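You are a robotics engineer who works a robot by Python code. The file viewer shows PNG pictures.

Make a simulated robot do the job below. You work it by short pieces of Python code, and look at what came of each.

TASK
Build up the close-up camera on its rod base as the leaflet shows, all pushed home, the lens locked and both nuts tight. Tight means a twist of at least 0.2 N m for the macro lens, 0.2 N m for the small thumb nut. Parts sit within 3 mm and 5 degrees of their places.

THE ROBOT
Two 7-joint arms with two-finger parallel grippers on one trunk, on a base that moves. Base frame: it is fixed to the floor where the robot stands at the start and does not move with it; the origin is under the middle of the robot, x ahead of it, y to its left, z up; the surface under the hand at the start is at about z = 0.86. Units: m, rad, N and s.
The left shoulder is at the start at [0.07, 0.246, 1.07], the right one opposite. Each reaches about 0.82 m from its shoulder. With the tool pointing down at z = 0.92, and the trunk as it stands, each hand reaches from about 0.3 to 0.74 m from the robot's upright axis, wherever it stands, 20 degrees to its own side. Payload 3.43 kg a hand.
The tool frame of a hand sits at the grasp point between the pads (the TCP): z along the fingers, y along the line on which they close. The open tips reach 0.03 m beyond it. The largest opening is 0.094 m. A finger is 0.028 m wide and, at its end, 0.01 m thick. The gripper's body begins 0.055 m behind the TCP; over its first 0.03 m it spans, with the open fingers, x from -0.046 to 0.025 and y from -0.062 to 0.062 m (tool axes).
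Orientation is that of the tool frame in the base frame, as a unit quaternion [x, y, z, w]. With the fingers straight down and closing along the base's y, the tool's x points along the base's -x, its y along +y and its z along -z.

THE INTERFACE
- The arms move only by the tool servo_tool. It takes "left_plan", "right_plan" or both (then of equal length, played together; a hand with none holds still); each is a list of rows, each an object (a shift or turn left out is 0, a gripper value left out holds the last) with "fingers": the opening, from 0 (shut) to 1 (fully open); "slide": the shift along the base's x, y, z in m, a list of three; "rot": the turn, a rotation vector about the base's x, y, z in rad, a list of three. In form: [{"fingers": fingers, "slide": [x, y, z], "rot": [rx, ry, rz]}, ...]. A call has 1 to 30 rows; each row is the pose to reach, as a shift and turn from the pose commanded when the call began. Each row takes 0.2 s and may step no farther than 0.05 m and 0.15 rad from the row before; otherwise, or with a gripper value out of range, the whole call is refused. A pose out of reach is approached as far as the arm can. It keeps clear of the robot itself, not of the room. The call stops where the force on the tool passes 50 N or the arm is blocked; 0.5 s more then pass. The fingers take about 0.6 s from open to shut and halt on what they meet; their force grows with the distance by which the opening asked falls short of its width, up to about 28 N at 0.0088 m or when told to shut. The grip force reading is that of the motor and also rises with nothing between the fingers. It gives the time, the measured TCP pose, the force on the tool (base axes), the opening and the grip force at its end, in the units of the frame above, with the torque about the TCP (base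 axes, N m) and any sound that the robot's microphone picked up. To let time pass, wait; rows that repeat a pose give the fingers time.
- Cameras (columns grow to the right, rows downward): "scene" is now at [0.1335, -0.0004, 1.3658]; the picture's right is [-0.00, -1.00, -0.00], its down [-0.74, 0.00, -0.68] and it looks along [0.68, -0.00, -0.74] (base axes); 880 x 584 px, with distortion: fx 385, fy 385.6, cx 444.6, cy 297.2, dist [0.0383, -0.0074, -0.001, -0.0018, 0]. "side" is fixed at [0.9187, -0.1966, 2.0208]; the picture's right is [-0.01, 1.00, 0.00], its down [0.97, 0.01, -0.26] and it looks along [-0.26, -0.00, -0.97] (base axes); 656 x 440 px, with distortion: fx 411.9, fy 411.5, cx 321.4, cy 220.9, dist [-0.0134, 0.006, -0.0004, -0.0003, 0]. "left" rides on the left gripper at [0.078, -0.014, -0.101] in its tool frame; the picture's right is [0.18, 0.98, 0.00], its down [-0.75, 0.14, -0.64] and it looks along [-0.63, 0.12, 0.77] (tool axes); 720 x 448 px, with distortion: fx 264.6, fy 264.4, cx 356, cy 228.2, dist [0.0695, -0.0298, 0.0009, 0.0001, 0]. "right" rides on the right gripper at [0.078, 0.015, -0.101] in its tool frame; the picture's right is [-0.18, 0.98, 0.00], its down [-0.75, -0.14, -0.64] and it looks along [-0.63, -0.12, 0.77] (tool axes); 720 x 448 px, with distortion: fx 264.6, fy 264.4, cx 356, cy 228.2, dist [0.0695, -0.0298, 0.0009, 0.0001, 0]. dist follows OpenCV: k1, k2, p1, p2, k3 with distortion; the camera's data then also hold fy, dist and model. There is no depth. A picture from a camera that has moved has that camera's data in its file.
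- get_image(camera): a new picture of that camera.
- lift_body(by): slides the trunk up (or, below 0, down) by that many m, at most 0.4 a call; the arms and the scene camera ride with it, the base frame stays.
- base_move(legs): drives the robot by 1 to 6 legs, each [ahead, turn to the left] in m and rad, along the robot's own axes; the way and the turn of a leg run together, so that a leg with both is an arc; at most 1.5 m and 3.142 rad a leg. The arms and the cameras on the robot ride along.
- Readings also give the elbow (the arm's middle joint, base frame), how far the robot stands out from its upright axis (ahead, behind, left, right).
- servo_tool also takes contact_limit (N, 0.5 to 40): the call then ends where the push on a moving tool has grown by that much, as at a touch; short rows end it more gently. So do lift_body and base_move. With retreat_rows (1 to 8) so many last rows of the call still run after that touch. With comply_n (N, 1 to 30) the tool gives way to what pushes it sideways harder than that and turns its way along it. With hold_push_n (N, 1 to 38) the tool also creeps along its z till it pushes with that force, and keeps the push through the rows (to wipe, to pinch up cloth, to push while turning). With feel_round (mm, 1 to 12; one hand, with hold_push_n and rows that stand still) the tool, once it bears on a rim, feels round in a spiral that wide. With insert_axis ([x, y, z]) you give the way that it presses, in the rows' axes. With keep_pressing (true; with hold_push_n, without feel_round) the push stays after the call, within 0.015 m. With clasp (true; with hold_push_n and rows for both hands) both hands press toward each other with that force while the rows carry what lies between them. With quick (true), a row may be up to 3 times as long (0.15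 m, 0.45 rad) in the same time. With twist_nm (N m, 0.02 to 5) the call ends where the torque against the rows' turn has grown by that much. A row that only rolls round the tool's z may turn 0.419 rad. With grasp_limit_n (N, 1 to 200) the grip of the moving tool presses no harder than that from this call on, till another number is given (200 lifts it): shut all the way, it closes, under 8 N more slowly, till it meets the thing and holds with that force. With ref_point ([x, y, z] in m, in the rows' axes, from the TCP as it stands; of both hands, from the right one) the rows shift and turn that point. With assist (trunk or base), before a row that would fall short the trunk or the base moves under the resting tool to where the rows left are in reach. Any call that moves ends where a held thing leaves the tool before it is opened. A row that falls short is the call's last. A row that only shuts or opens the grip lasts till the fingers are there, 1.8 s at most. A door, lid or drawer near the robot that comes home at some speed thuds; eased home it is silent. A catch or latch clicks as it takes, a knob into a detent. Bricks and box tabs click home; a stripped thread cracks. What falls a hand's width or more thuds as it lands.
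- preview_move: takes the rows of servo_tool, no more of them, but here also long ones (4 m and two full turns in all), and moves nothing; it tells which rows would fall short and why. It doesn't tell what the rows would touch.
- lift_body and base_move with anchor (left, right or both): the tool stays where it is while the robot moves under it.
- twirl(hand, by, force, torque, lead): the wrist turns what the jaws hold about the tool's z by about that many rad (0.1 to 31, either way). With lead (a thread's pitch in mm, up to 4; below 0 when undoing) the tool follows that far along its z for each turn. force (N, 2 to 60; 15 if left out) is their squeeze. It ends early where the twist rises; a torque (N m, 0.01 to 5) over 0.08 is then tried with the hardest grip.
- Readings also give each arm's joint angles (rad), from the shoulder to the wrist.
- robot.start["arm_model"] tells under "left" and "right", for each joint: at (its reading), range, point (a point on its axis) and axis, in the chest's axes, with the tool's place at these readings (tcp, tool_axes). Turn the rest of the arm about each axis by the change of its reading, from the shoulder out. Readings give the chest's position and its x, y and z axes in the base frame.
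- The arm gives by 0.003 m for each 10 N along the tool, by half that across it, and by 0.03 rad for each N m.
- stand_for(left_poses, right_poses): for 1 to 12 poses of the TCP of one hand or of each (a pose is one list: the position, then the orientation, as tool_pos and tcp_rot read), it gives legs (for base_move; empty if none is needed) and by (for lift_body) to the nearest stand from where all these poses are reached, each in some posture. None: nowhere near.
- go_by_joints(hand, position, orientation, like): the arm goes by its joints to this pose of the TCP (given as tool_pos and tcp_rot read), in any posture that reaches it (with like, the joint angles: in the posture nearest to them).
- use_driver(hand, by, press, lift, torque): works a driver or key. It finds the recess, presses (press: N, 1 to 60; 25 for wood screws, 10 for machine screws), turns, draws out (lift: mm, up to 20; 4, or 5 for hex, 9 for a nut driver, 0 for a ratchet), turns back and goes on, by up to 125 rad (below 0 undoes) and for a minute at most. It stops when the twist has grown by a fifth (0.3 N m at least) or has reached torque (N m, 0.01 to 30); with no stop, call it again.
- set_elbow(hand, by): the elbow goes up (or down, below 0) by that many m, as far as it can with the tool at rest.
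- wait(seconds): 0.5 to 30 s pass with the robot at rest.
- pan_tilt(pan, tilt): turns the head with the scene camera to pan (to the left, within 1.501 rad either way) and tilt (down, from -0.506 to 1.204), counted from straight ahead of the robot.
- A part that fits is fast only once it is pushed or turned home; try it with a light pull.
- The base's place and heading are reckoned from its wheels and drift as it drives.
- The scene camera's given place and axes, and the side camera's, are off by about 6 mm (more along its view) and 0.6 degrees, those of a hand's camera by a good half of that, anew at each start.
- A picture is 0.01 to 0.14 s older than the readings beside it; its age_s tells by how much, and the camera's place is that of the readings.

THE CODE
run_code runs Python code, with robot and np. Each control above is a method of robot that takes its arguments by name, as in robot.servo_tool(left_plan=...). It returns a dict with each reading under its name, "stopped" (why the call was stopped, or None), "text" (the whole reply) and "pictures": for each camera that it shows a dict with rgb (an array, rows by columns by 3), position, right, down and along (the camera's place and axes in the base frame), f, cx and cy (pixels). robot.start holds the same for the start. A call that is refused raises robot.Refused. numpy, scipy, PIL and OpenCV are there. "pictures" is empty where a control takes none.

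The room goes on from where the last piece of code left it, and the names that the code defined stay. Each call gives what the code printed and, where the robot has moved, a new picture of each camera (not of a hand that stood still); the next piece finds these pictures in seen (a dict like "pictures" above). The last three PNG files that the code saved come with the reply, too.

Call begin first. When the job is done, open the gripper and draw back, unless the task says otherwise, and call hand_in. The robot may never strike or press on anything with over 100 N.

Request:
begin()

```text
The code runs in /workdir/runs/start0.
time_s: 0.0
left_tool_pos: [0.5991, 0.0743, 1.1308]
left_tcp_rot: [0.001, 1.0, 0.0, 0.0]
left_wrist_force: [-0.7, -0.1, 0.1]
left_ft_torque: [0.01, 0.0, 0.0]
left_opening: 0.0939
left_grasp_force: 0.0
left_joint angles: [2.337, -0.124, 0.499, 0.663, 0.44, -2.098, 1.119]
left_elbow: [0.2928, 0.1981, 1.2461]
right_tool_pos: [0.4059, -0.307, 1.2283]
right_tcp_rot: [-0.001, 1.0, 0.0, 0.0]
right_wrist_force: [-0.4, -0.4, 0.1]
right_ft_torque: [0.01, 0.0, -0.01]
right_opening: 0.0939
right_grasp_force: 0.0
right_joint angles: [2.96, 0.798, 0.745, 1.555, 0.237, -2.508, 1.508]
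right_elbow: [0.1295, -0.4391, 1.2812]
trunk travel left (down, up): [-0.65, 0.19]
robot x, y, heading: [-0.0009, -0.0011, 0.002]
stands out: [0.657, 0.272, 0.309, 0.519]
chest position: [0.0008, -0.0004, 1.0696]
chest axes: [[1.0, 0.0, -0.0001], [0.0, 1.0, 0.0001], [0.0001, -0.0001, 1.0]]
head pan, tilt: [-0.002, 0.829]
at 0 s; pictures: scene, right, left, side
```

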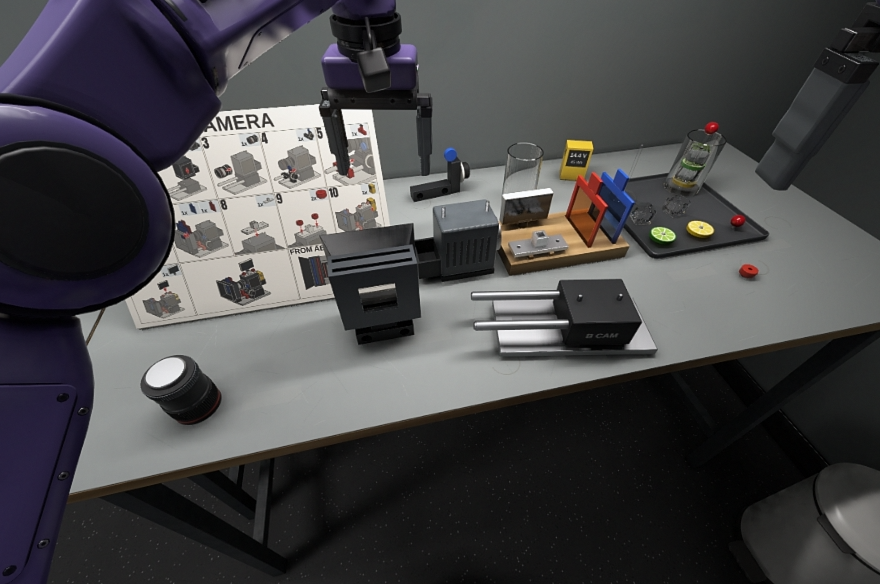

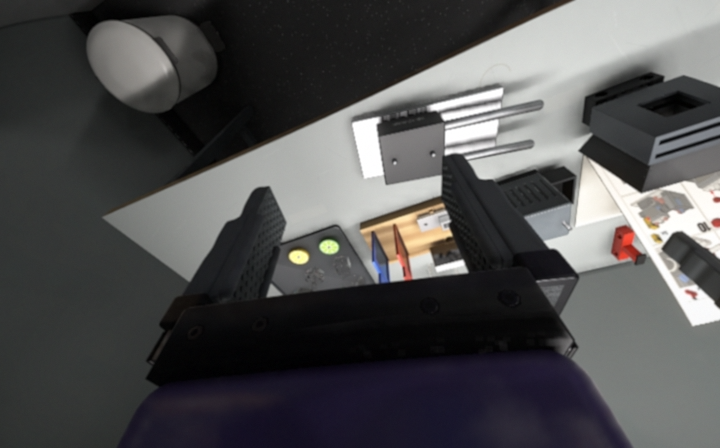

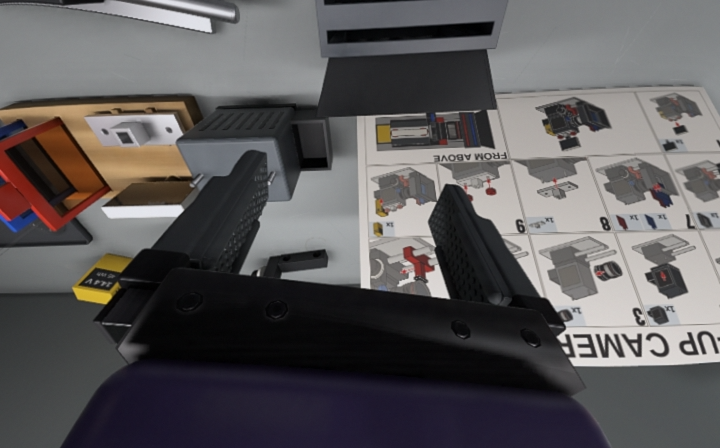

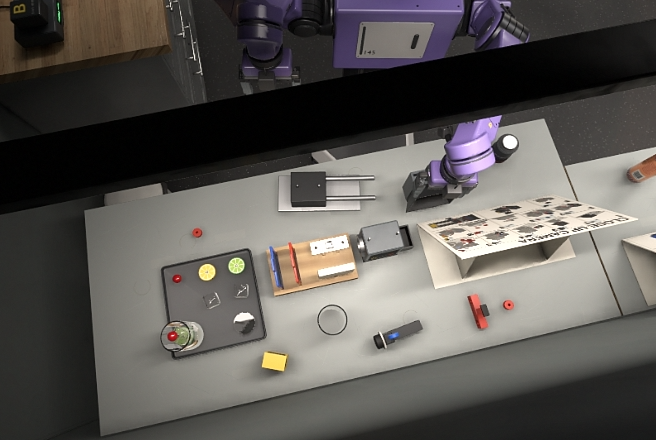

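```python
import cv2, json
from PIL import Image
print(robot.start.keys())
for k,v in robot.start.items():
    if k not in ('pictures',):
        print(k, v if k!='text' else '')
for c,p in robot.start['pictures'].items():
    print(c, {k:(v if k!='rgb' else v.shape) for k,v in p.items()})
def crop(p,box,s=4,name='crop.png'):
    im=Image.fromarray(p['rgb'] if isinstance(p,dict) else p).crop(box)
    im=im.resize((int(im.width*s),int(im.height*s)),Image.LANCZOS)
    im.save(name)
P=robot.start['pictures']
crop(P['scene'],(120,90,420,340),4,'a.png')
crop(P['scene'],(400,110,780,370),4,'b.png')
crop(P['side'],(140,120,656,400),3,'c.png')
```

```text
dict_keys(['stopped', 'text', 'time_s', 'left_tool_pos', 'left_tcp_rot', 'left_wrist_force', 'left_ft_torque', 'left_opening', 'left_grasp_force', 'left_joint angles', 'left_elbow', 'right_tool_pos', 'right_tcp_rot', 'right_wrist_force', 'right_ft_torque', 'right_opening', 'right_grasp_force', 'right_joint angles', 'right_elbow', 'trunk travel left (down, up)', 'robot x, y, heading', 'stands out', 'chest position', 'chest axes', 'head pan, tilt', 'pictures', 'arm_model'])
stopped None
text 
time_s 0.0
left_tool_pos [0.5991, 0.0743, 1.1308]
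left_tcp_rot [0.001, 1.0, 0.0, 0.0]
left_wrist_force [-0.7, -0.1, 0.1]
left_ft_torque [0.01, 0.0, 0.0]
left_opening 0.0939
left_grasp_force 0.0
left_joint angles [2.337, -0.124, 0.499, 0.663, 0.44, -2.098, 1.119]
left_elbow [0.2928, 0.1981, 1.2461]
right_tool_pos [0.4059, -0.307, 1.2283]
right_tcp_rot [-0.001, 1.0, 0.0, 0.0]
right_wrist_force [-0.4, -0.4, 0.1]
right_ft_torque [0.01, 0.0, -0.01]
right_opening 0.0939
right_grasp_force 0.0
right_joint angles [2.96, 0.798, 0.745, 1.555, 0.237, -2.508, 1.508]
right_elbow [0.1295, -0.4391, 1.2812]
trunk travel left (down, up) [-0.65, 0.19]
robot x, y, heading [-0.0009, -0.0011, 0.002]
stands out [0.657, 0.272, 0.309, 0.519]
chest position [0.0008, -0.0004, 1.0696]
chest axes [[1.0, 0.0, -0.0001], [0.0, 1.0, 0.0001], [0.0001, -0.0001, 1.0]]
head pan, tilt [-0.002, 0.829]
arm_model {'left': {'at': [2.33752, -0.12339, 0.49899, 0.66305, 0.44052, -2.09806, 1.11858], 'range': [[-1.15192, 2.96706], [-0.40143, 2.56563], [-2.56563, 2.56563], [0.03491, 2.51327], [-2.86234, 2.86234], [-2.86234, 2.86234], [-3.00197, 3.00197]], 'point': [[0.0699, 0.1772, 0.0001], [0.0699, 0.2464, 0.0], [0.1319, 0.2357, 0.0599], [0.2936, 0.1967, 0.1795], [0.391, 0.1639, 0.2215], [0.5984, 0.0753, 0.2507], [0.5985, 0.0753, 0.1957]], 'axis': [[0.0, -1.0, 0.0001], [-0.6939, 0.0001, 0.7201], [-0.7146, 0.123, -0.6887], [0.4099, 0.8713, -0.2697], [-0.9121, 0.3894, -0.1284], [-0.7798, -0.3775, 0.4994], [-0.0012, 0.0004, 1.0]], 'slides': [False, False, False, False, False, False, False], 'tcp': [0.5987, 0.0753, 0.0607], 'tool_axes': [[-1.0, 0.0009, -0.0012], [0.0009, 1.0, -0.0004], [0.0012, -0.0004, -1.0]]}, 'right': {'at': [2.96008, 0.79727, 0.74613, 1.55526, 0.23736, -2.50839, 1.50779], 'range': [[-1.15192, 2.96706], [-0.40143, 2.56563], [-2.56563, 2.56563], [0.03491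, 2.51327], [-2.86234, 2.86234], [-2.86234, 2.86234], [-3.00197, 3.00197]], 'point': [[0.0699, -0.1769, 0.0001], [0.0699, -0.2461, 0.0001], [0.0808, -0.3083, 0.0598], [0.1304, -0.4392, 0.2093], [0.2206, -0.4111, 0.2676], [0.4052, -0.3057, 0.3485], [0.4053, -0.3057, 0.2935]], 'axis': [[0.0, -1.0, 0.0001], [0.9836, 0.0, -0.1804], [0.126, -0.7154, 0.6873], [-0.5728, 0.5131, 0.6392], [0.8118, 0.4631, 0.3557], [0.8651, -0.0531, -0.4989], [0.0015, 0.0004, -1.0]], 'slides': [False, False, False, False, False, False, False], 'tcp': [0.4055, -0.3057, 0.1585], 'tool_axes': [[-1.0, -0.0013, -0.0015], [-0.0013, 1.0, 0.0004], [0.0015, 0.0004, -1.0]]}}
scene {'position': array([ 1.3350e-01, -4.0000e-04,  1.3658e+00]), 'right': array([-2.5e-03, -1.0e+00, -1.0e-04]), 'down': array([-0.7369,  0.0019, -0.676 ]), 'along': array([ 0.676 , -0.0016, -0.7369]), 'f': 385.0, 'cx': 444.6, 'cy': 297.2, 'fy': 385.6, 'dist': array([ 0.0383, -0.0074, -0.001 , -0.0018,  0.    ]), 'model': 'radial', 'age_s': 0.043, 'rgb': (584, 880, 3)}
right {'position': array([ 0.3267, -0.2898,  1.3289]), 'right': array([0.1828, 0.9831, 0.0011]), 'down': array([ 0.7535, -0.1409,  0.6422]), 'along': array([ 0.6315, -0.1165, -0.7666]), 'f': 264.6, 'cx': 356.0, 'cy': 228.2, 'fy': 264.4, 'dist': array([ 0.0695, -0.0298,  0.0009,  0.0001,  0.    ]), 'model': 'radial', 'age_s': 0.03, 'rgb': (448, 720, 3)}
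left {'position': array([0.5215, 0.06  , 1.2323]), 'right': array([-0.1824,  0.9833,  0.0016]), 'down': array([0.7527, 0.1386, 0.6436]), 'along': array([ 0.6327,  0.1186, -0.7653]), 'f': 264.6, 'cx': 356.0, 'cy': 228.2, 'fy': 264.4, 'dist': array([ 0.0695, -0.0298,  0.0009,  0.0001,  0.    ]), 'model': 'radial', 'age_s': 0.03, 'rgb': (448, 720, 3)}
side {'position': array([ 0.9187, -0.1966,  2.0208]), 'right': array([-0.0078,  1.    ,  0.    ]), 'down': array([ 0.966 ,  0.0075, -0.2586]), 'along': array([-0.2586, -0.002 , -0.966 ]), 'f': 411.9, 'cx': 321.4, 'cy': 220.9, 'fy': 411.5, 'dist': array([-0.0134,  0.006 , -0.0004, -0.0003,  0.    ]), 'model': 'radial', 'age_s': 0.078, 'rgb': (440, 656, 3)}
at 0 s; pictures: a.png, b.png, c.png
```

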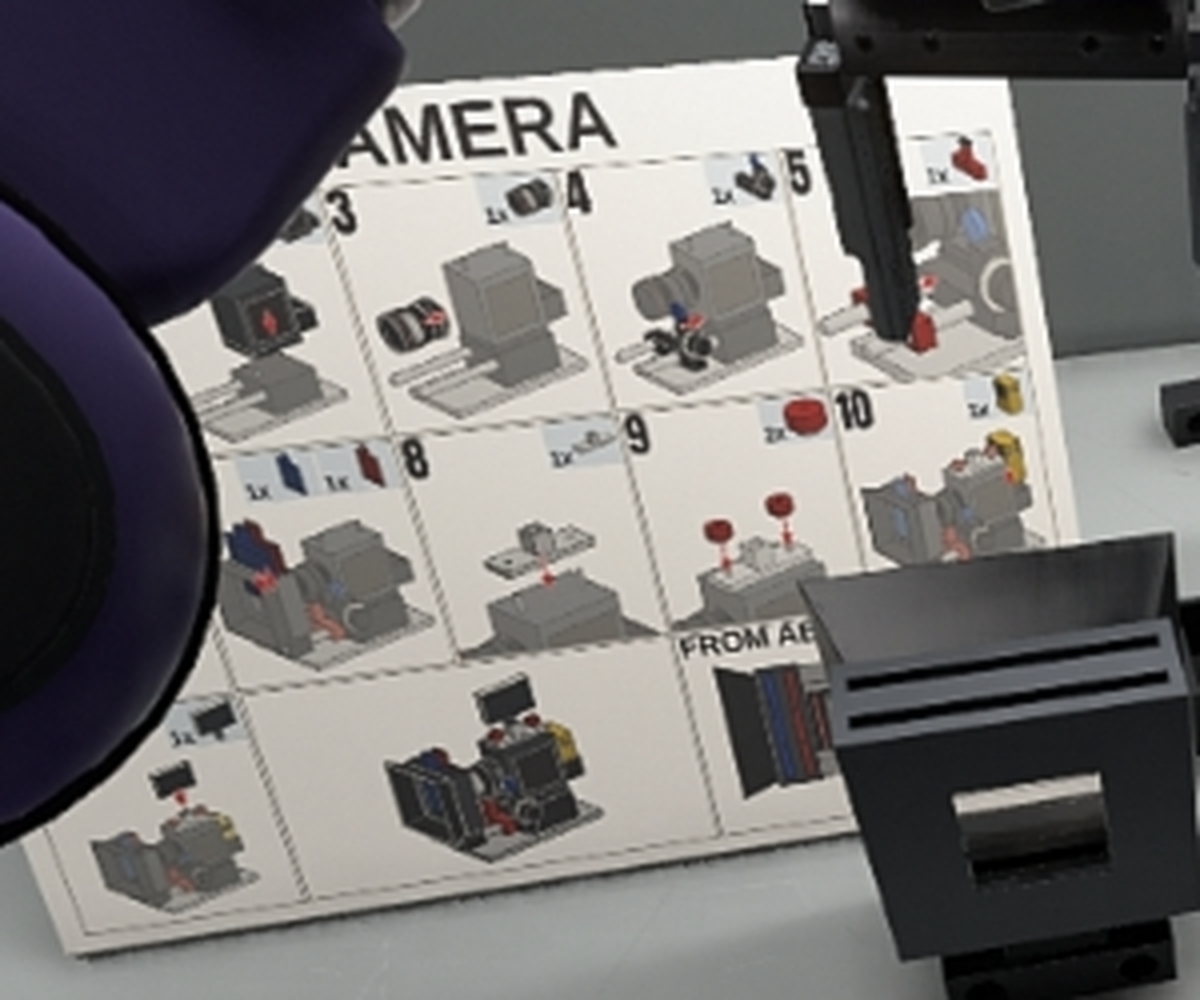

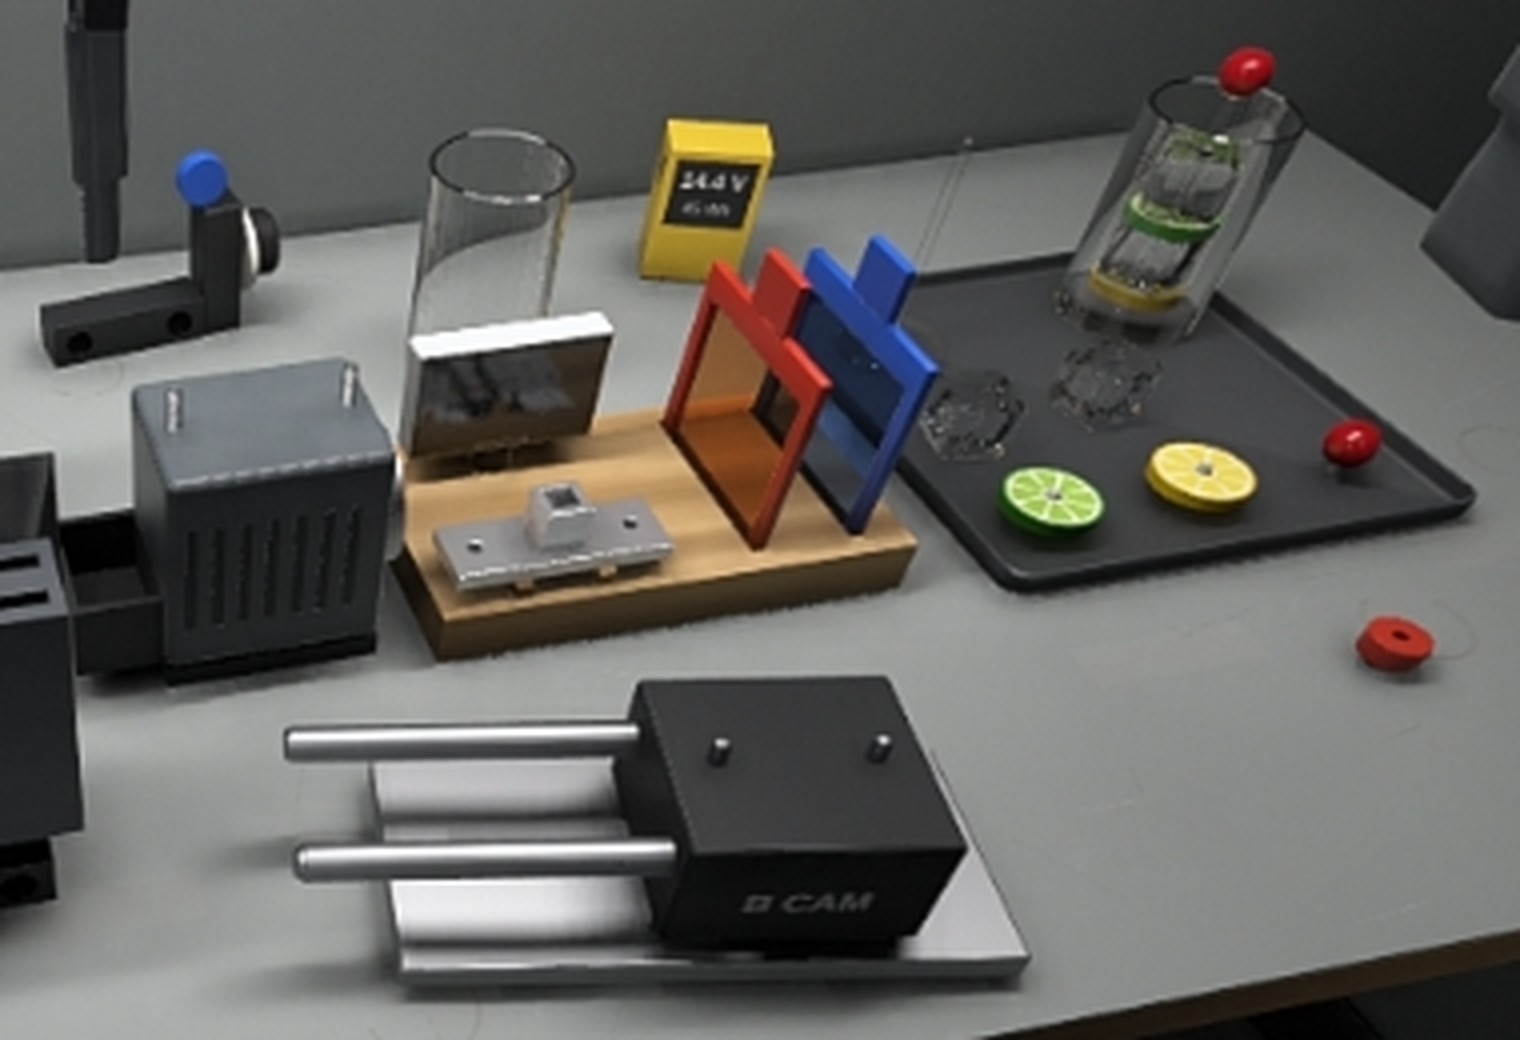

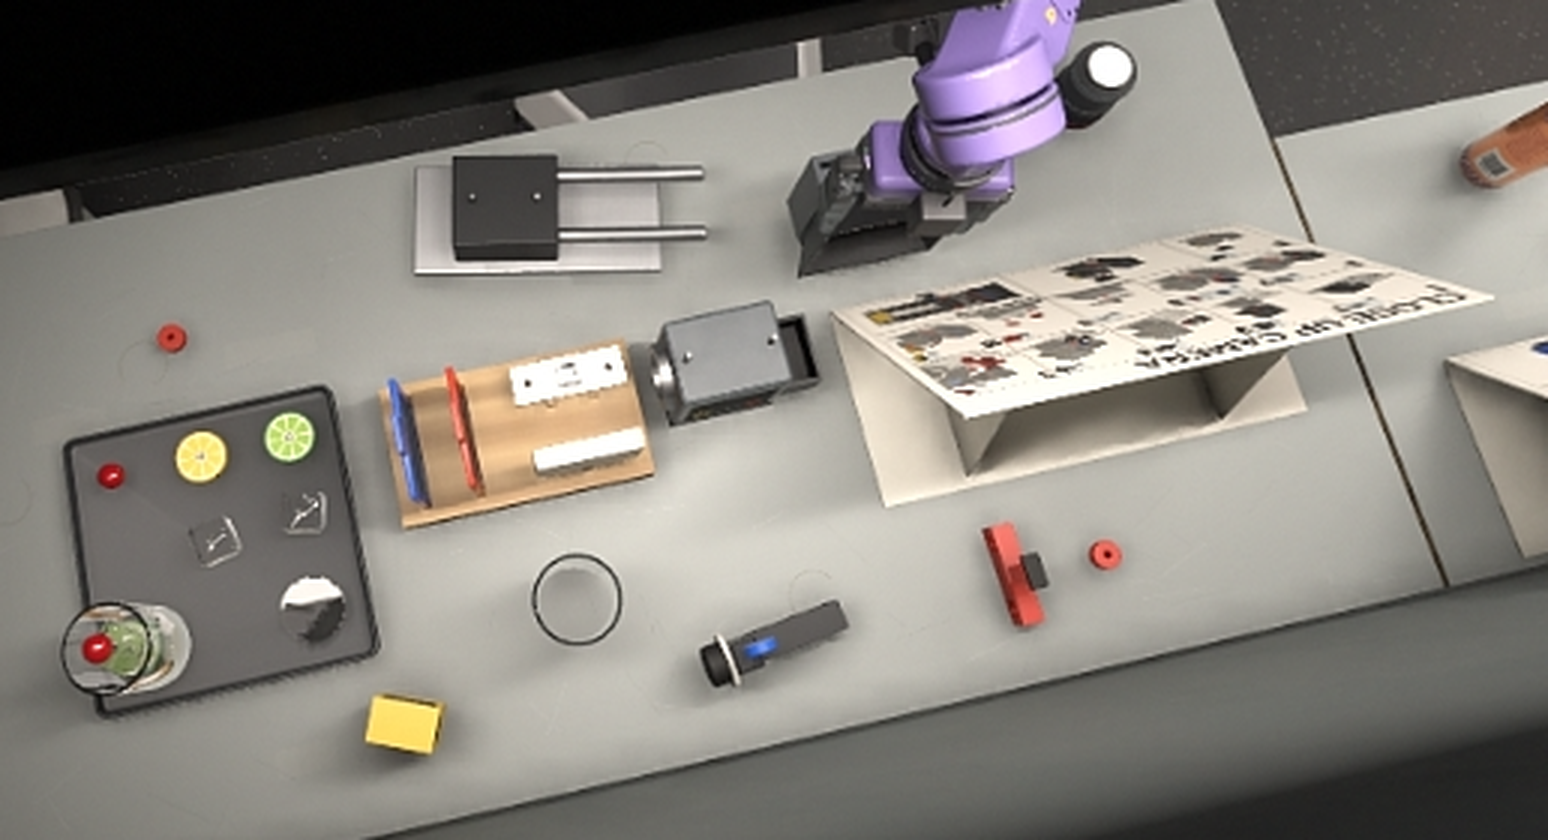

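```python
lib = r'''
import numpy as np, cv2, time, pickle
from PIL import Image, ImageDraw
from scipy.spatial.transform import Rotation as Rot
from scipy.optimize import least_squares
np.set_printoptions(precision=4,suppress=True,linewidth=150)
def K(p): return np.array([[p['f'],0,p['cx']],[0,p.get('fy',p['f']),p['cy']],[0,0,1.]])
def Rc(p):
    M=np.array([p['right'],p['down'],p['along']],float).T
    U,_,V=np.linalg.svd(M); return U@V
def ray(p,uv):
    n=cv2.undistortPointsIter(np.array([[uv]],float),K(p),np.array(p['dist'],float),None,None,(3,50,1e-9))[0,0]
    d=Rc(p)@np.array([n[0],n[1],1.]); return np.array(p['position'],float),d/np.linalg.norm(d)
def onz(p,uv,z):
    o,d=ray(p,uv); return o+d*(z-o[2])/d[2]
def onplane(p,uv,p0,n):
    o,d=ray(p,uv); n=np.array(n,float); return o+d*((np.array(p0)-o)@n)/(d@n)
def proj(p,X):
    X=np.atleast_2d(np.array(X,float)); c=(X-np.array(p['position']))@Rc(p)
    uv,_=cv2.projectPoints(c,np.zeros(3),np.zeros(3),K(p),np.array(p['dist'],float))
    uv=uv[:,0]; return uv[0] if len(uv)==1 else uv
def tri(obs):
    A=np.zeros((3,3));b=np.zeros(3)
    for p,uv in obs:
        o,d=ray(p,uv);M=np.eye(3)-np.outer(d,d);A+=M;b+=M@o
    X=np.linalg.solve(A,b)
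    return X,[np.round(proj(p,X)-np.array(uv),1).tolist() for p,uv in obs]
def crop(p,box,s=4,name='crop.png',grid=0,pts=None,gamma=1.0,lines=None,rot=0):
    a=p['rgb'] if isinstance(p,dict) else p
    if gamma!=1.0: a=(255*(a/255.)**gamma).astype(np.uint8)
    box=tuple(int(b) for b in box)
    im=Image.fromarray(a).crop(box)
    im=im.resize((int(im.width*s),int(im.height*s)),Image.BICUBIC)
    d=ImageDraw.Draw(im)
    f=lambda u,v:((u+.5-box[0])*s,(v+.5-box[1])*s)
    if grid:
        for u in range((box[0]//grid+1)*grid,box[2],grid):
            x=f(u,0)[0]; d.line([(x,0),(x,8)],fill=(255,255,0)); d.text((x+2,8),str(u),fill=(255,255,0))
            for v in range((box[1]//grid+1)*grid,box[3],grid):
                y=f(0,v)[1]; d.line([(x-2,y),(x+2,y)],fill=(0,255,255)); d.line([(x,y-2),(x,y+2)],fill=(0,255,255))
        for v in range((box[1]//grid+1)*grid,box[3],grid):
            y=f(0,v)[1]; d.line([(0,y),(8,y)],fill=(255,255,0)); d.text((10,y-5),str(v),fill=(255,255,0))
    if pts is not None:
        for q in np.atleast_2d(pts):
            x,y=f(*q); d.ellipse([x-3,y-3,x+3,y+3],outline=(255,0,255))
    if lines is not None:
        for L in lines:
            d.line([f(*q) for q in L],fill=(0,255,0))
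    if rot: im=im.rotate(rot,expand=True)
    if name: im.save(name)
    return im
'''
open('lib.py','w').write(lib); exec(lib)
S=P['side'];C=P['scene']
def sc(u,v): return (140+u/3-.5,120+v/3-.5)
def cb(u,v): return (400+u/4-.5,110+v/4-.5)
print('pin1',tri([(S,sc(537,196)),(C,cb(720,742))]))
print('pin2',tri([(S,sc(472,197)),(C,cb(882,738))]))
print('rod near',tri([(S,sc(704,173)),(C,cb(298,862))]))
print('rod far',tri([(S,sc(706,232)),(C,cb(288,742))]))
print('nut',tri([(S,sc(171,338)),(C,cb(1400,636))]))
print('stud',tri([(S,sc(772,339)),(C,cb(174,392))]))
print('stud',tri([(S,sc(687,355)),(C,cb(352,368))]))
print('lens top',tri([(S,sc(1111,66)),(C,(165,372))]))
print('blue',tri([(S,sc(760,647)),(C,cb(202,178))]))
print('batt',tri([(S,sc(404,724)),(C,cb(720,135))]))
print('glass',tri([(S,sc(577,599)),(C,cb(502,166))]))
for n,uv,z in [('leaf BR',sc(833,314),.86),('leaf BL',sc(1245,226),.86),('red',sc(1015,575),.88),('nut2',sc(1104,555),.875),('tab1',sc(1215,0),.86),('tab2',sc(0,235),.86),('back',sc(370,838),.86),('back',sc(1447,585),.86)]:
    print(n,onz(S,uv,z))
print('leaf TR',tri([(S,sc(966,416)),(C,(371,104))]))
print('leaf BL',onz(C,(138,328),.86))
```

```text
pin1 (array([ 0.5266, -0.2058,  0.941 ]), [[0.7, 0.3], [1.4, 0.2]])
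pin2 (array([ 0.5282, -0.2662,  0.9413]), [[0.6, 0.3], [1.3, 0.2]])
rod near (array([ 0.4916, -0.047 ,  0.9135]), [[0.6, 0.1], [1.2, 0.2]])
rod far (array([ 0.5514, -0.0464,  0.9148]), [[0.7, 0.1], [1.3, 0.2]])
nut (array([ 0.6492, -0.5546,  0.878 ]), [[0.2, 0.1], [0.4, 0.0]])
stud (array([ 0.6736, -0.0022,  0.9951]), [[1.2, 0.1], [1.9, 0.4]])
stud (array([ 0.6887, -0.0761,  0.9967]), [[0.9, 0.2], [1.4, 0.2]])
lens top (array([0.3922, 0.3387, 0.9488]), [[0.7, -0.3], [2.1, 0.1]])
blue (array([ 0.9279, -0.0163,  0.9569]), [[0.9, 0.1], [1.0, 0.2]])
batt (array([ 0.9916, -0.312 ,  0.9486]), [[0.3, 0.1], [0.4, 0.0]])
glass (array([ 0.891 , -0.1693,  0.982 ]), [[0.8, 0.2], [0.9, 0.1]])
leaf BR [0.6157 0.0801 0.86  ]
leaf BL [0.5222 0.4951 0.86  ]
red [0.8641 0.2278 0.88  ]
nut2 [0.8455 0.3128 0.875 ]
tab1 [0.2731 0.4985 0.86  ]
tab2 [ 0.5413 -0.7394  0.86  ]
back [ 1.0925 -0.3487  0.86  ]
back [0.8701 0.6344 0.86  ]
leaf TR (array([0.7612, 0.1115, 1.1232]), [[0.1, -0.0], [0.1, 0.0]])
leaf BL [0.5304 0.4963 0.86  ]
at 0 s; pictures: none, as the robot has not moved
```

```python
lib2 = r'''
ST={}
def upd(r):
    for k,v in r.items():
        if k not in('pictures',): ST[k]=v
    return r
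def pos(h): return np.array(ST[h+'_tool_pos'],float)
def ori(h): return Rot.from_quat(ST[h+'_tcp_rot'])
def frc(h): return np.array(ST[h+'_wrist_force'],float)
def show(h,r=None):
    M=ori(h).as_matrix()
    print(h,'pos',pos(h),'x',M[:,0].round(3),'z',M[:,2].round(3),'F',ST[h+'_wrist_force'],'T',ST[h+'_ft_torque'],'open',ST[h+'_opening'],'grip',ST[h+'_grasp_force'],'stop',ST.get('stopped'))
def extra(r):
    known=('time_s','left_','right_','trunk travel','robot x','stands out','chest ','head pan')
    L=[l for l in r['text'].split('\n') if l.strip() and not l.startswith(known)]
    if L: print('  >>',' | '.join(L))
def frame(z,x=None,y=None):
    z=np.array(z,float);z/=np.linalg.norm(z)
    if x is not None:
        x=np.array(x,float);x-=z*(x@z);x/=np.linalg.norm(x);y=np.cross(z,x)
    else:
        y=np.array(y,float);y-=z*(y@z);y/=np.linalg.norm(y);x=np.cross(y,z)
    return Rot.from_matrix(np.array([x,y,z]).T)
def down(yaw_deg=0,pitch_deg=0):
    # yaw about base z from the standard pose; pitch>0 swings the fingers forward (away from camera side)
    return Rot.from_euler('z',yaw_deg,degrees=True)*Rot.from_euler('y',-pitch_deg,degrees=True)*Rot.from_quat([0,1,0,0])
def rows_to(h,p=None,R=None,step=0.03,astep=0.1,fingers=None):
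    d=np.zeros(3) if p is None else np.array(p,float)-pos(h)
    rv=np.zeros(3) if R is None else (R*ori(h).inv()).as_rotvec()
    n=int(max(1,np.ceil(np.linalg.norm(d)/step),np.ceil(np.linalg.norm(rv)/astep)))
    return d,rv,n
def prev(h,p=None,R=None):
    d,rv,n=rows_to(h,p,R)
    n=min(n,10)
    r=robot.preview_move(**{h+'_plan':[{'slide':(d*(i+1)/n).tolist(),'rot':(rv*(i+1)/n).tolist()} for i in range(n)]})
    print('preview',r['text']); return r
def move(h,p=None,R=None,step=0.03,astep=0.1,fingers=None,quiet=False,**kw):
    d,rv,n=rows_to(h,p,R,step,astep)
    k=int(np.ceil(n/30)); m=int(np.ceil(n/k))
    for j in range(k):
        rows=[{'slide':(d/k*(i+1)/m).tolist(),'rot':(rv/k*(i+1)/m).tolist()} for i in range(m)]
        if fingers is not None:
            for q in rows: q['fingers']=float(fingers)
        r=upd(robot.servo_tool(**{h+'_plan':rows},**kw))
        if not quiet or r['stopped']: extra(r)
        if r['stopped']: break
    if not quiet or r['stopped']: show(h)
    return r
def rel(h,d,rv=(0,0,0),step=0.03,astep=0.1,quiet=False,**kw):
    return move(h,pos(h)+np.array(d,float),Rot.from_rotvec(rv)*ori(h),step,astep,quiet=quiet,**kw)
def grip(h,w,n=3,quiet=False,**kw):
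    r=upd(robot.servo_tool(**{h+'_plan':[{'fingers':float(np.clip(w/0.094,0,1))}]*n},**kw))
    if not quiet: extra(r); show(h)
    return r
def wait(t=0.5): return upd(robot.wait(seconds=t))
PIC={}
def pic(c,name=None):
    r=robot.get_image(camera=c); p=dict(r['pictures'][c])
    for h in('left','right'):
        p[h+'_p']=pos(h); p[h+'_R']=ori(h).as_matrix()
    if name:
        PIC[name]=p; pickle.dump(p,open('pic_'+name+'.pkl','wb'))
    return p
def joints(h): print(h,ST[h+'_joint angles'],'elbow',ST[h+'_elbow'],'chest',ST['chest position'])
'''
open('lib2.py','w').write(lib2); exec(lib2)
upd(robot.start)
for c in P: PIC['start_'+c]=P[c]
r=robot.get_image(camera='left'); print(r.keys(), r['text'])
print(down(0,30).as_matrix())
prev('left',[0.50,0.25,1.17],down(12,35))
```

```text
dict_keys(['stopped', 'text', 'taken', 'pictures']) taken
[[-0.866  0.     0.5  ]
 [ 0.     1.     0.   ]
 [-0.5    0.    -0.866]]
preview every row is in reach
at 0 s; pictures: scene, side
```

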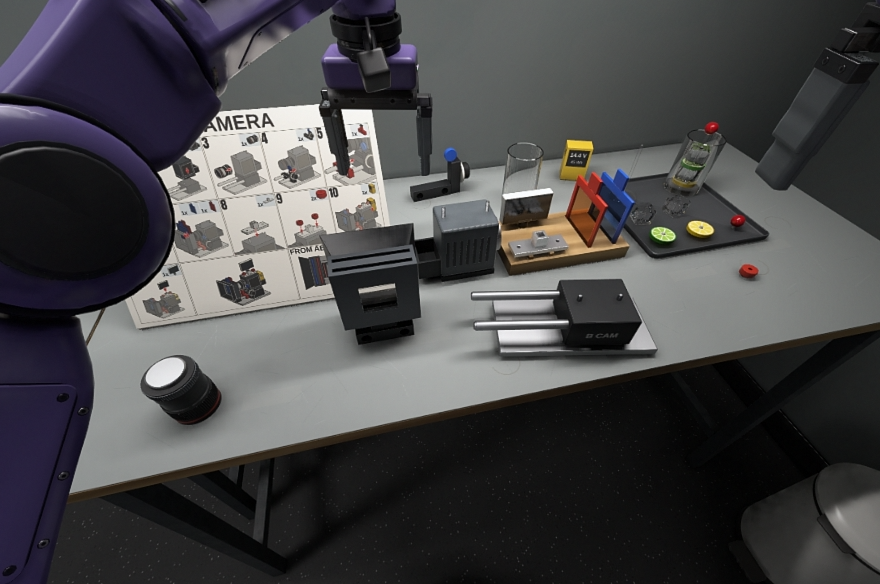

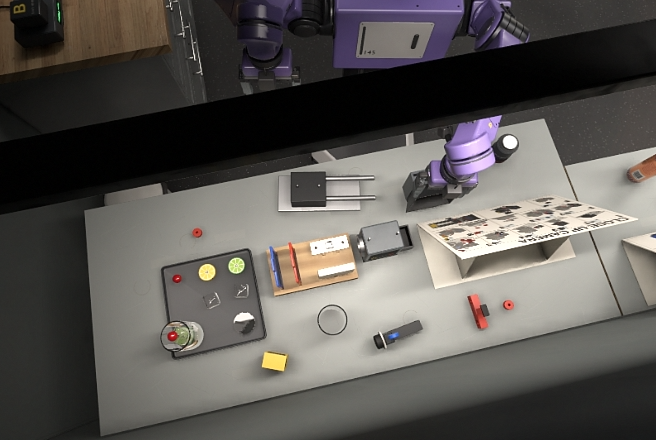

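```python
move('left',[0.55,0.27,1.15],down(12,40)); joints('left')
p=pic('left','leaf1'); crop(p,(0,0,720,300),2,'a.png',rot=180)
```

```text
>> left joints allow a turn about the tool's z of: [4.538, -1.571]
left pos [0.5488 0.2698 1.1494] x [-0.748 -0.162 -0.644] z [ 0.631  0.131 -0.765] F [0.3, 0.6, 0.2] T [0.03, -0.01, 0.03] open 0.0939 grip 0.1 stop None
left [2.962, 0.658, 0.508, 1.852, -0.887, -1.201, 1.295] elbow [0.1353, 0.4094, 1.3002] chest [0.0008, -0.0009, 1.0701]
at 2 s; pictures: scene, left, side, a.png
```

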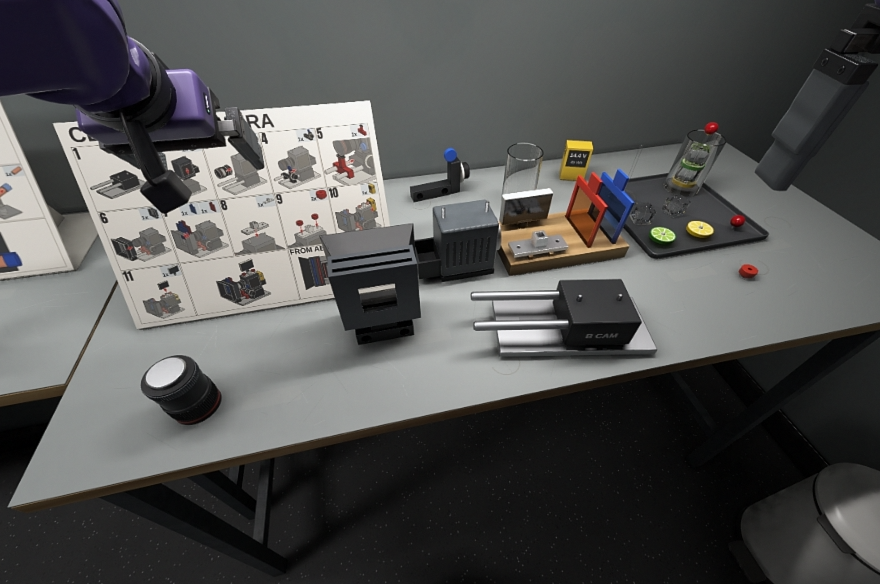

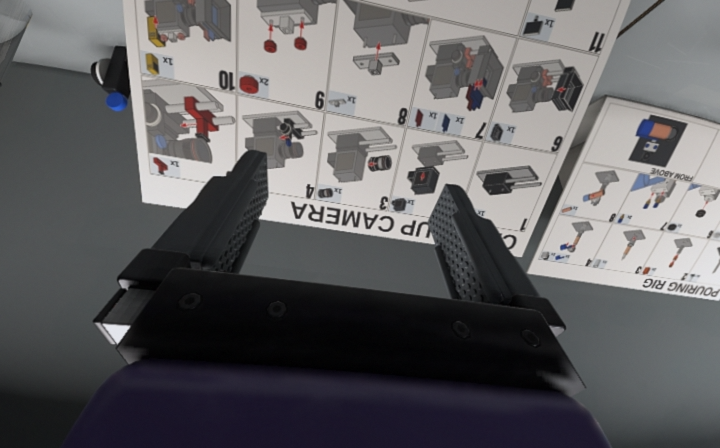

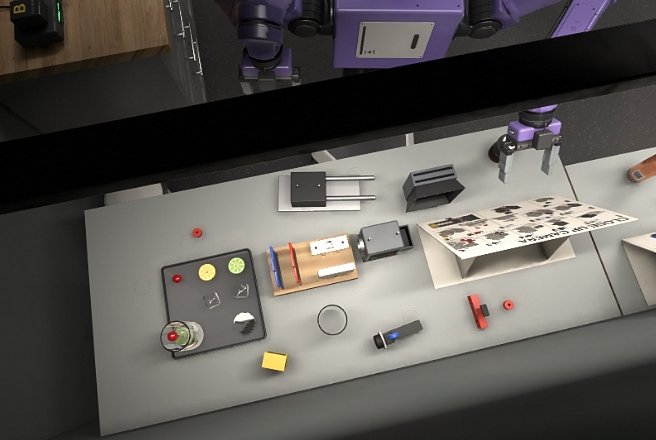

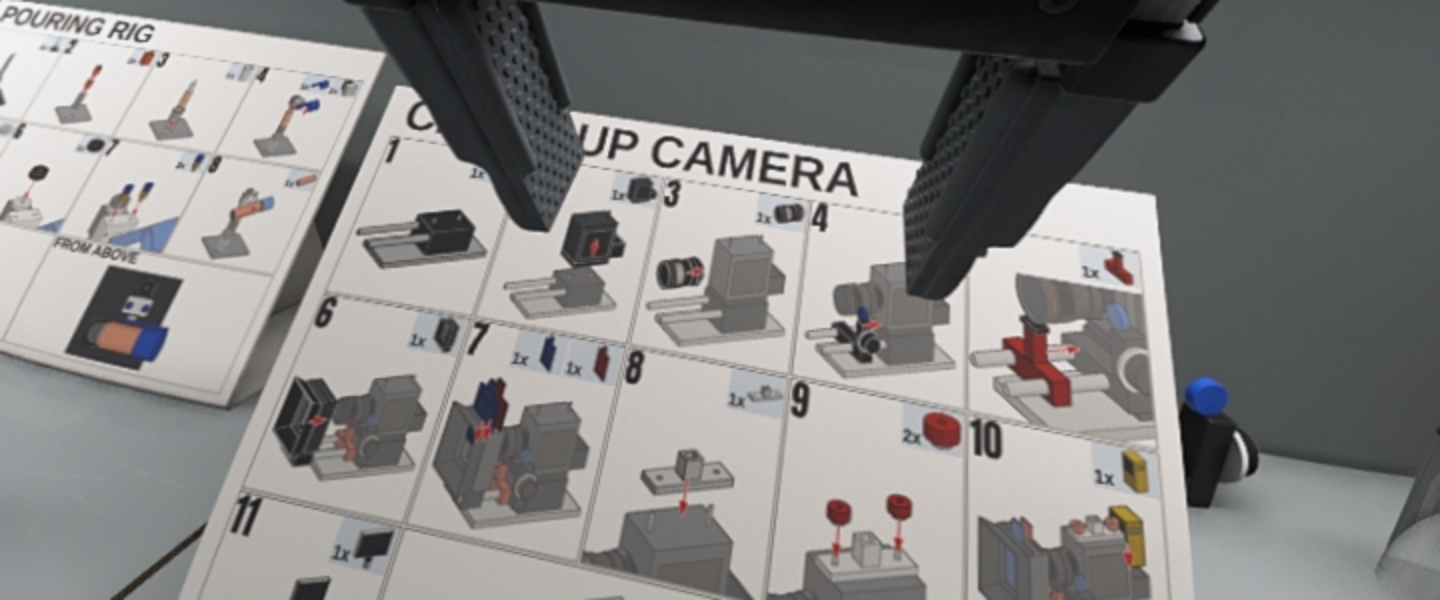

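```python
p=PIC['leaf1']; s=seen['scene']
TR,e=tri([(p,(142,203)),(s,(371,101))]);print(TR,e)
TL,e=tri([(p,(521,256)),(s,(54,124))]);print(TL,e)
BL=onz(s,(137,328),0.862);print(BL)
ex=(TR-TL);W=np.linalg.norm(ex);ex/=W
ey=BL-TL;ey-=ex*(ey@ex);H=np.linalg.norm(ey);ey/=H
nl=np.cross(ey,ex); print(W,H,ex,ey,nl)
def rect(p,o,ex,ey,u0,u1,v0,v1,res=0.0003,name=None,gamma=1.0):
    us=np.arange(u0,u1,res);vs=np.arange(v0,v1,res)
    U,V=np.meshgrid(us,vs)
    X=np.array(o)+U[...,None]*np.array(ex)+V[...,None]*np.array(ey)
    c=(X.reshape(-1,3)-np.array(p['position']))@Rc(p)
    x=c[:,0]/c[:,2];y=c[:,1]/c[:,2];r2=x*x+y*y;k1,k2,p1,p2,k3=p['dist']
    g=1+k1*r2+k2*r2*r2
    xd=x*g+2*p1*x*y+p2*(r2+2*x*x);yd=y*g+p1*(r2+2*y*y)+2*p2*x*y
    mu=(xd*p['f']+p['cx']);mv=(yd*p['fy']+p['cy'])
    bad=(c[:,2]<=0)|(r2>2.9);mu[bad]=-10
    a=cv2.remap(p['rgb'],mu.reshape(U.shape).astype(np.float32),mv.reshape(U.shape).astype(np.float32),cv2.INTER_CUBIC)
    if gamma!=1.0: a=(255*(a/255.)**gamma).astype(np.uint8)
    if name: Image.fromarray(a).save(name)
    return a
R=down(12,45);zz=R.as_matrix()[:,2];xx=R.as_matrix()[:,0]
def leafpose(u,v,clear=0.035):
    # put the finger tips 'clear' off the sheet
    tip=TL+u*ex+v*ey+nl*clear
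    return tip-0.03*zz
for u,v in[(0.13,0.03),(0.30,0.03),(0.3,0.11),(0.13,0.11)]:
    t=leafpose(u,v); print(t); prev('left',t,R)
```

```text
[0.7605 0.1105 1.1285] [[-0.0, -0.1], [-0.0, -0.1]]
[0.669  0.5223 1.1271] [[-0.2, 0.1], [-0.1, 0.1]]
[0.5294 0.4963 0.862 ]
0.42177281975947034 0.3006700893846964 [ 0.2168 -0.9762  0.0034] [-0.4601 -0.1052 -0.8816] [-0.861  -0.1896  0.472 ]
[0.6325 0.3812 1.1388]
preview every row is in reach
[0.6694 0.2152 1.1394]
preview every row is in reach
[0.6326 0.2068 1.0689]
preview every row is in reach
[0.5957 0.3727 1.0683]
preview every row is in reach
at 2 s; pictures: scene, side
```

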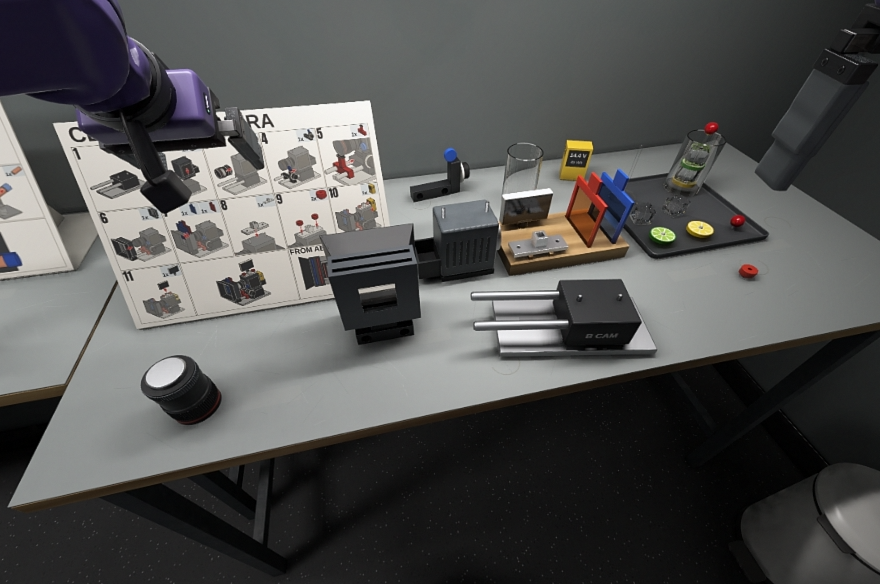

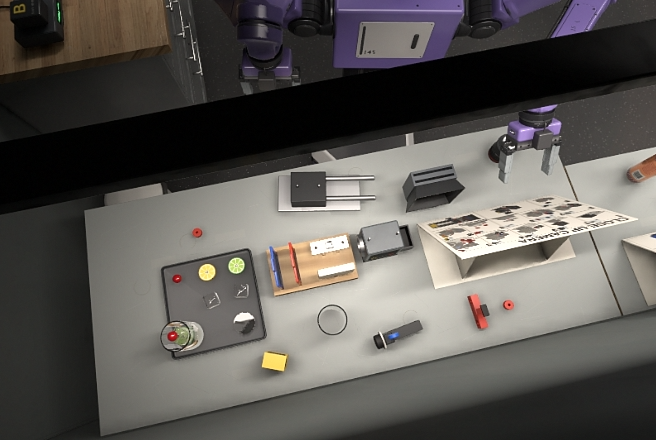

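```python
for i,(u,v) in enumerate([(0.13,0.03),(0.30,0.03),(0.3,0.115),(0.11,0.115)]):
    move('left',leafpose(u,v),R,quiet=True); wait(0.5); pic('left','lf%d'%i)
show('left')
rect(PIC['lf0'],TL,ex,ey,0.0,0.26,0.03,0.125,0.0002,'a.png',0.8)
rect(PIC['lf1'],TL,ex,ey,0.16,0.42,0.03,0.125,0.0002,'b.png',0.8)
a=rect(PIC['lf3'],TL,ex,ey,0.0,0.26,0.115,0.215,0.0002,None,0.8)
b=rect(PIC['lf2'],TL,ex,ey,0.16,0.42,0.115,0.215,0.0002,None,0.8)
Image.fromarray(np.vstack([a,b[:,:a.shape[1]]])).save('c.png')
```

```text
left pos [0.5923 0.3905 1.0625] x [-0.693 -0.144 -0.706] z [ 0.691  0.146 -0.708] F [0.2, -0.4, -0.4] T [-0.05, 0.0, 0.0] open 0.0939 grip 0.0 stop None
at 11 s; pictures: scene, left, side, a.png, b.png, c.png
```

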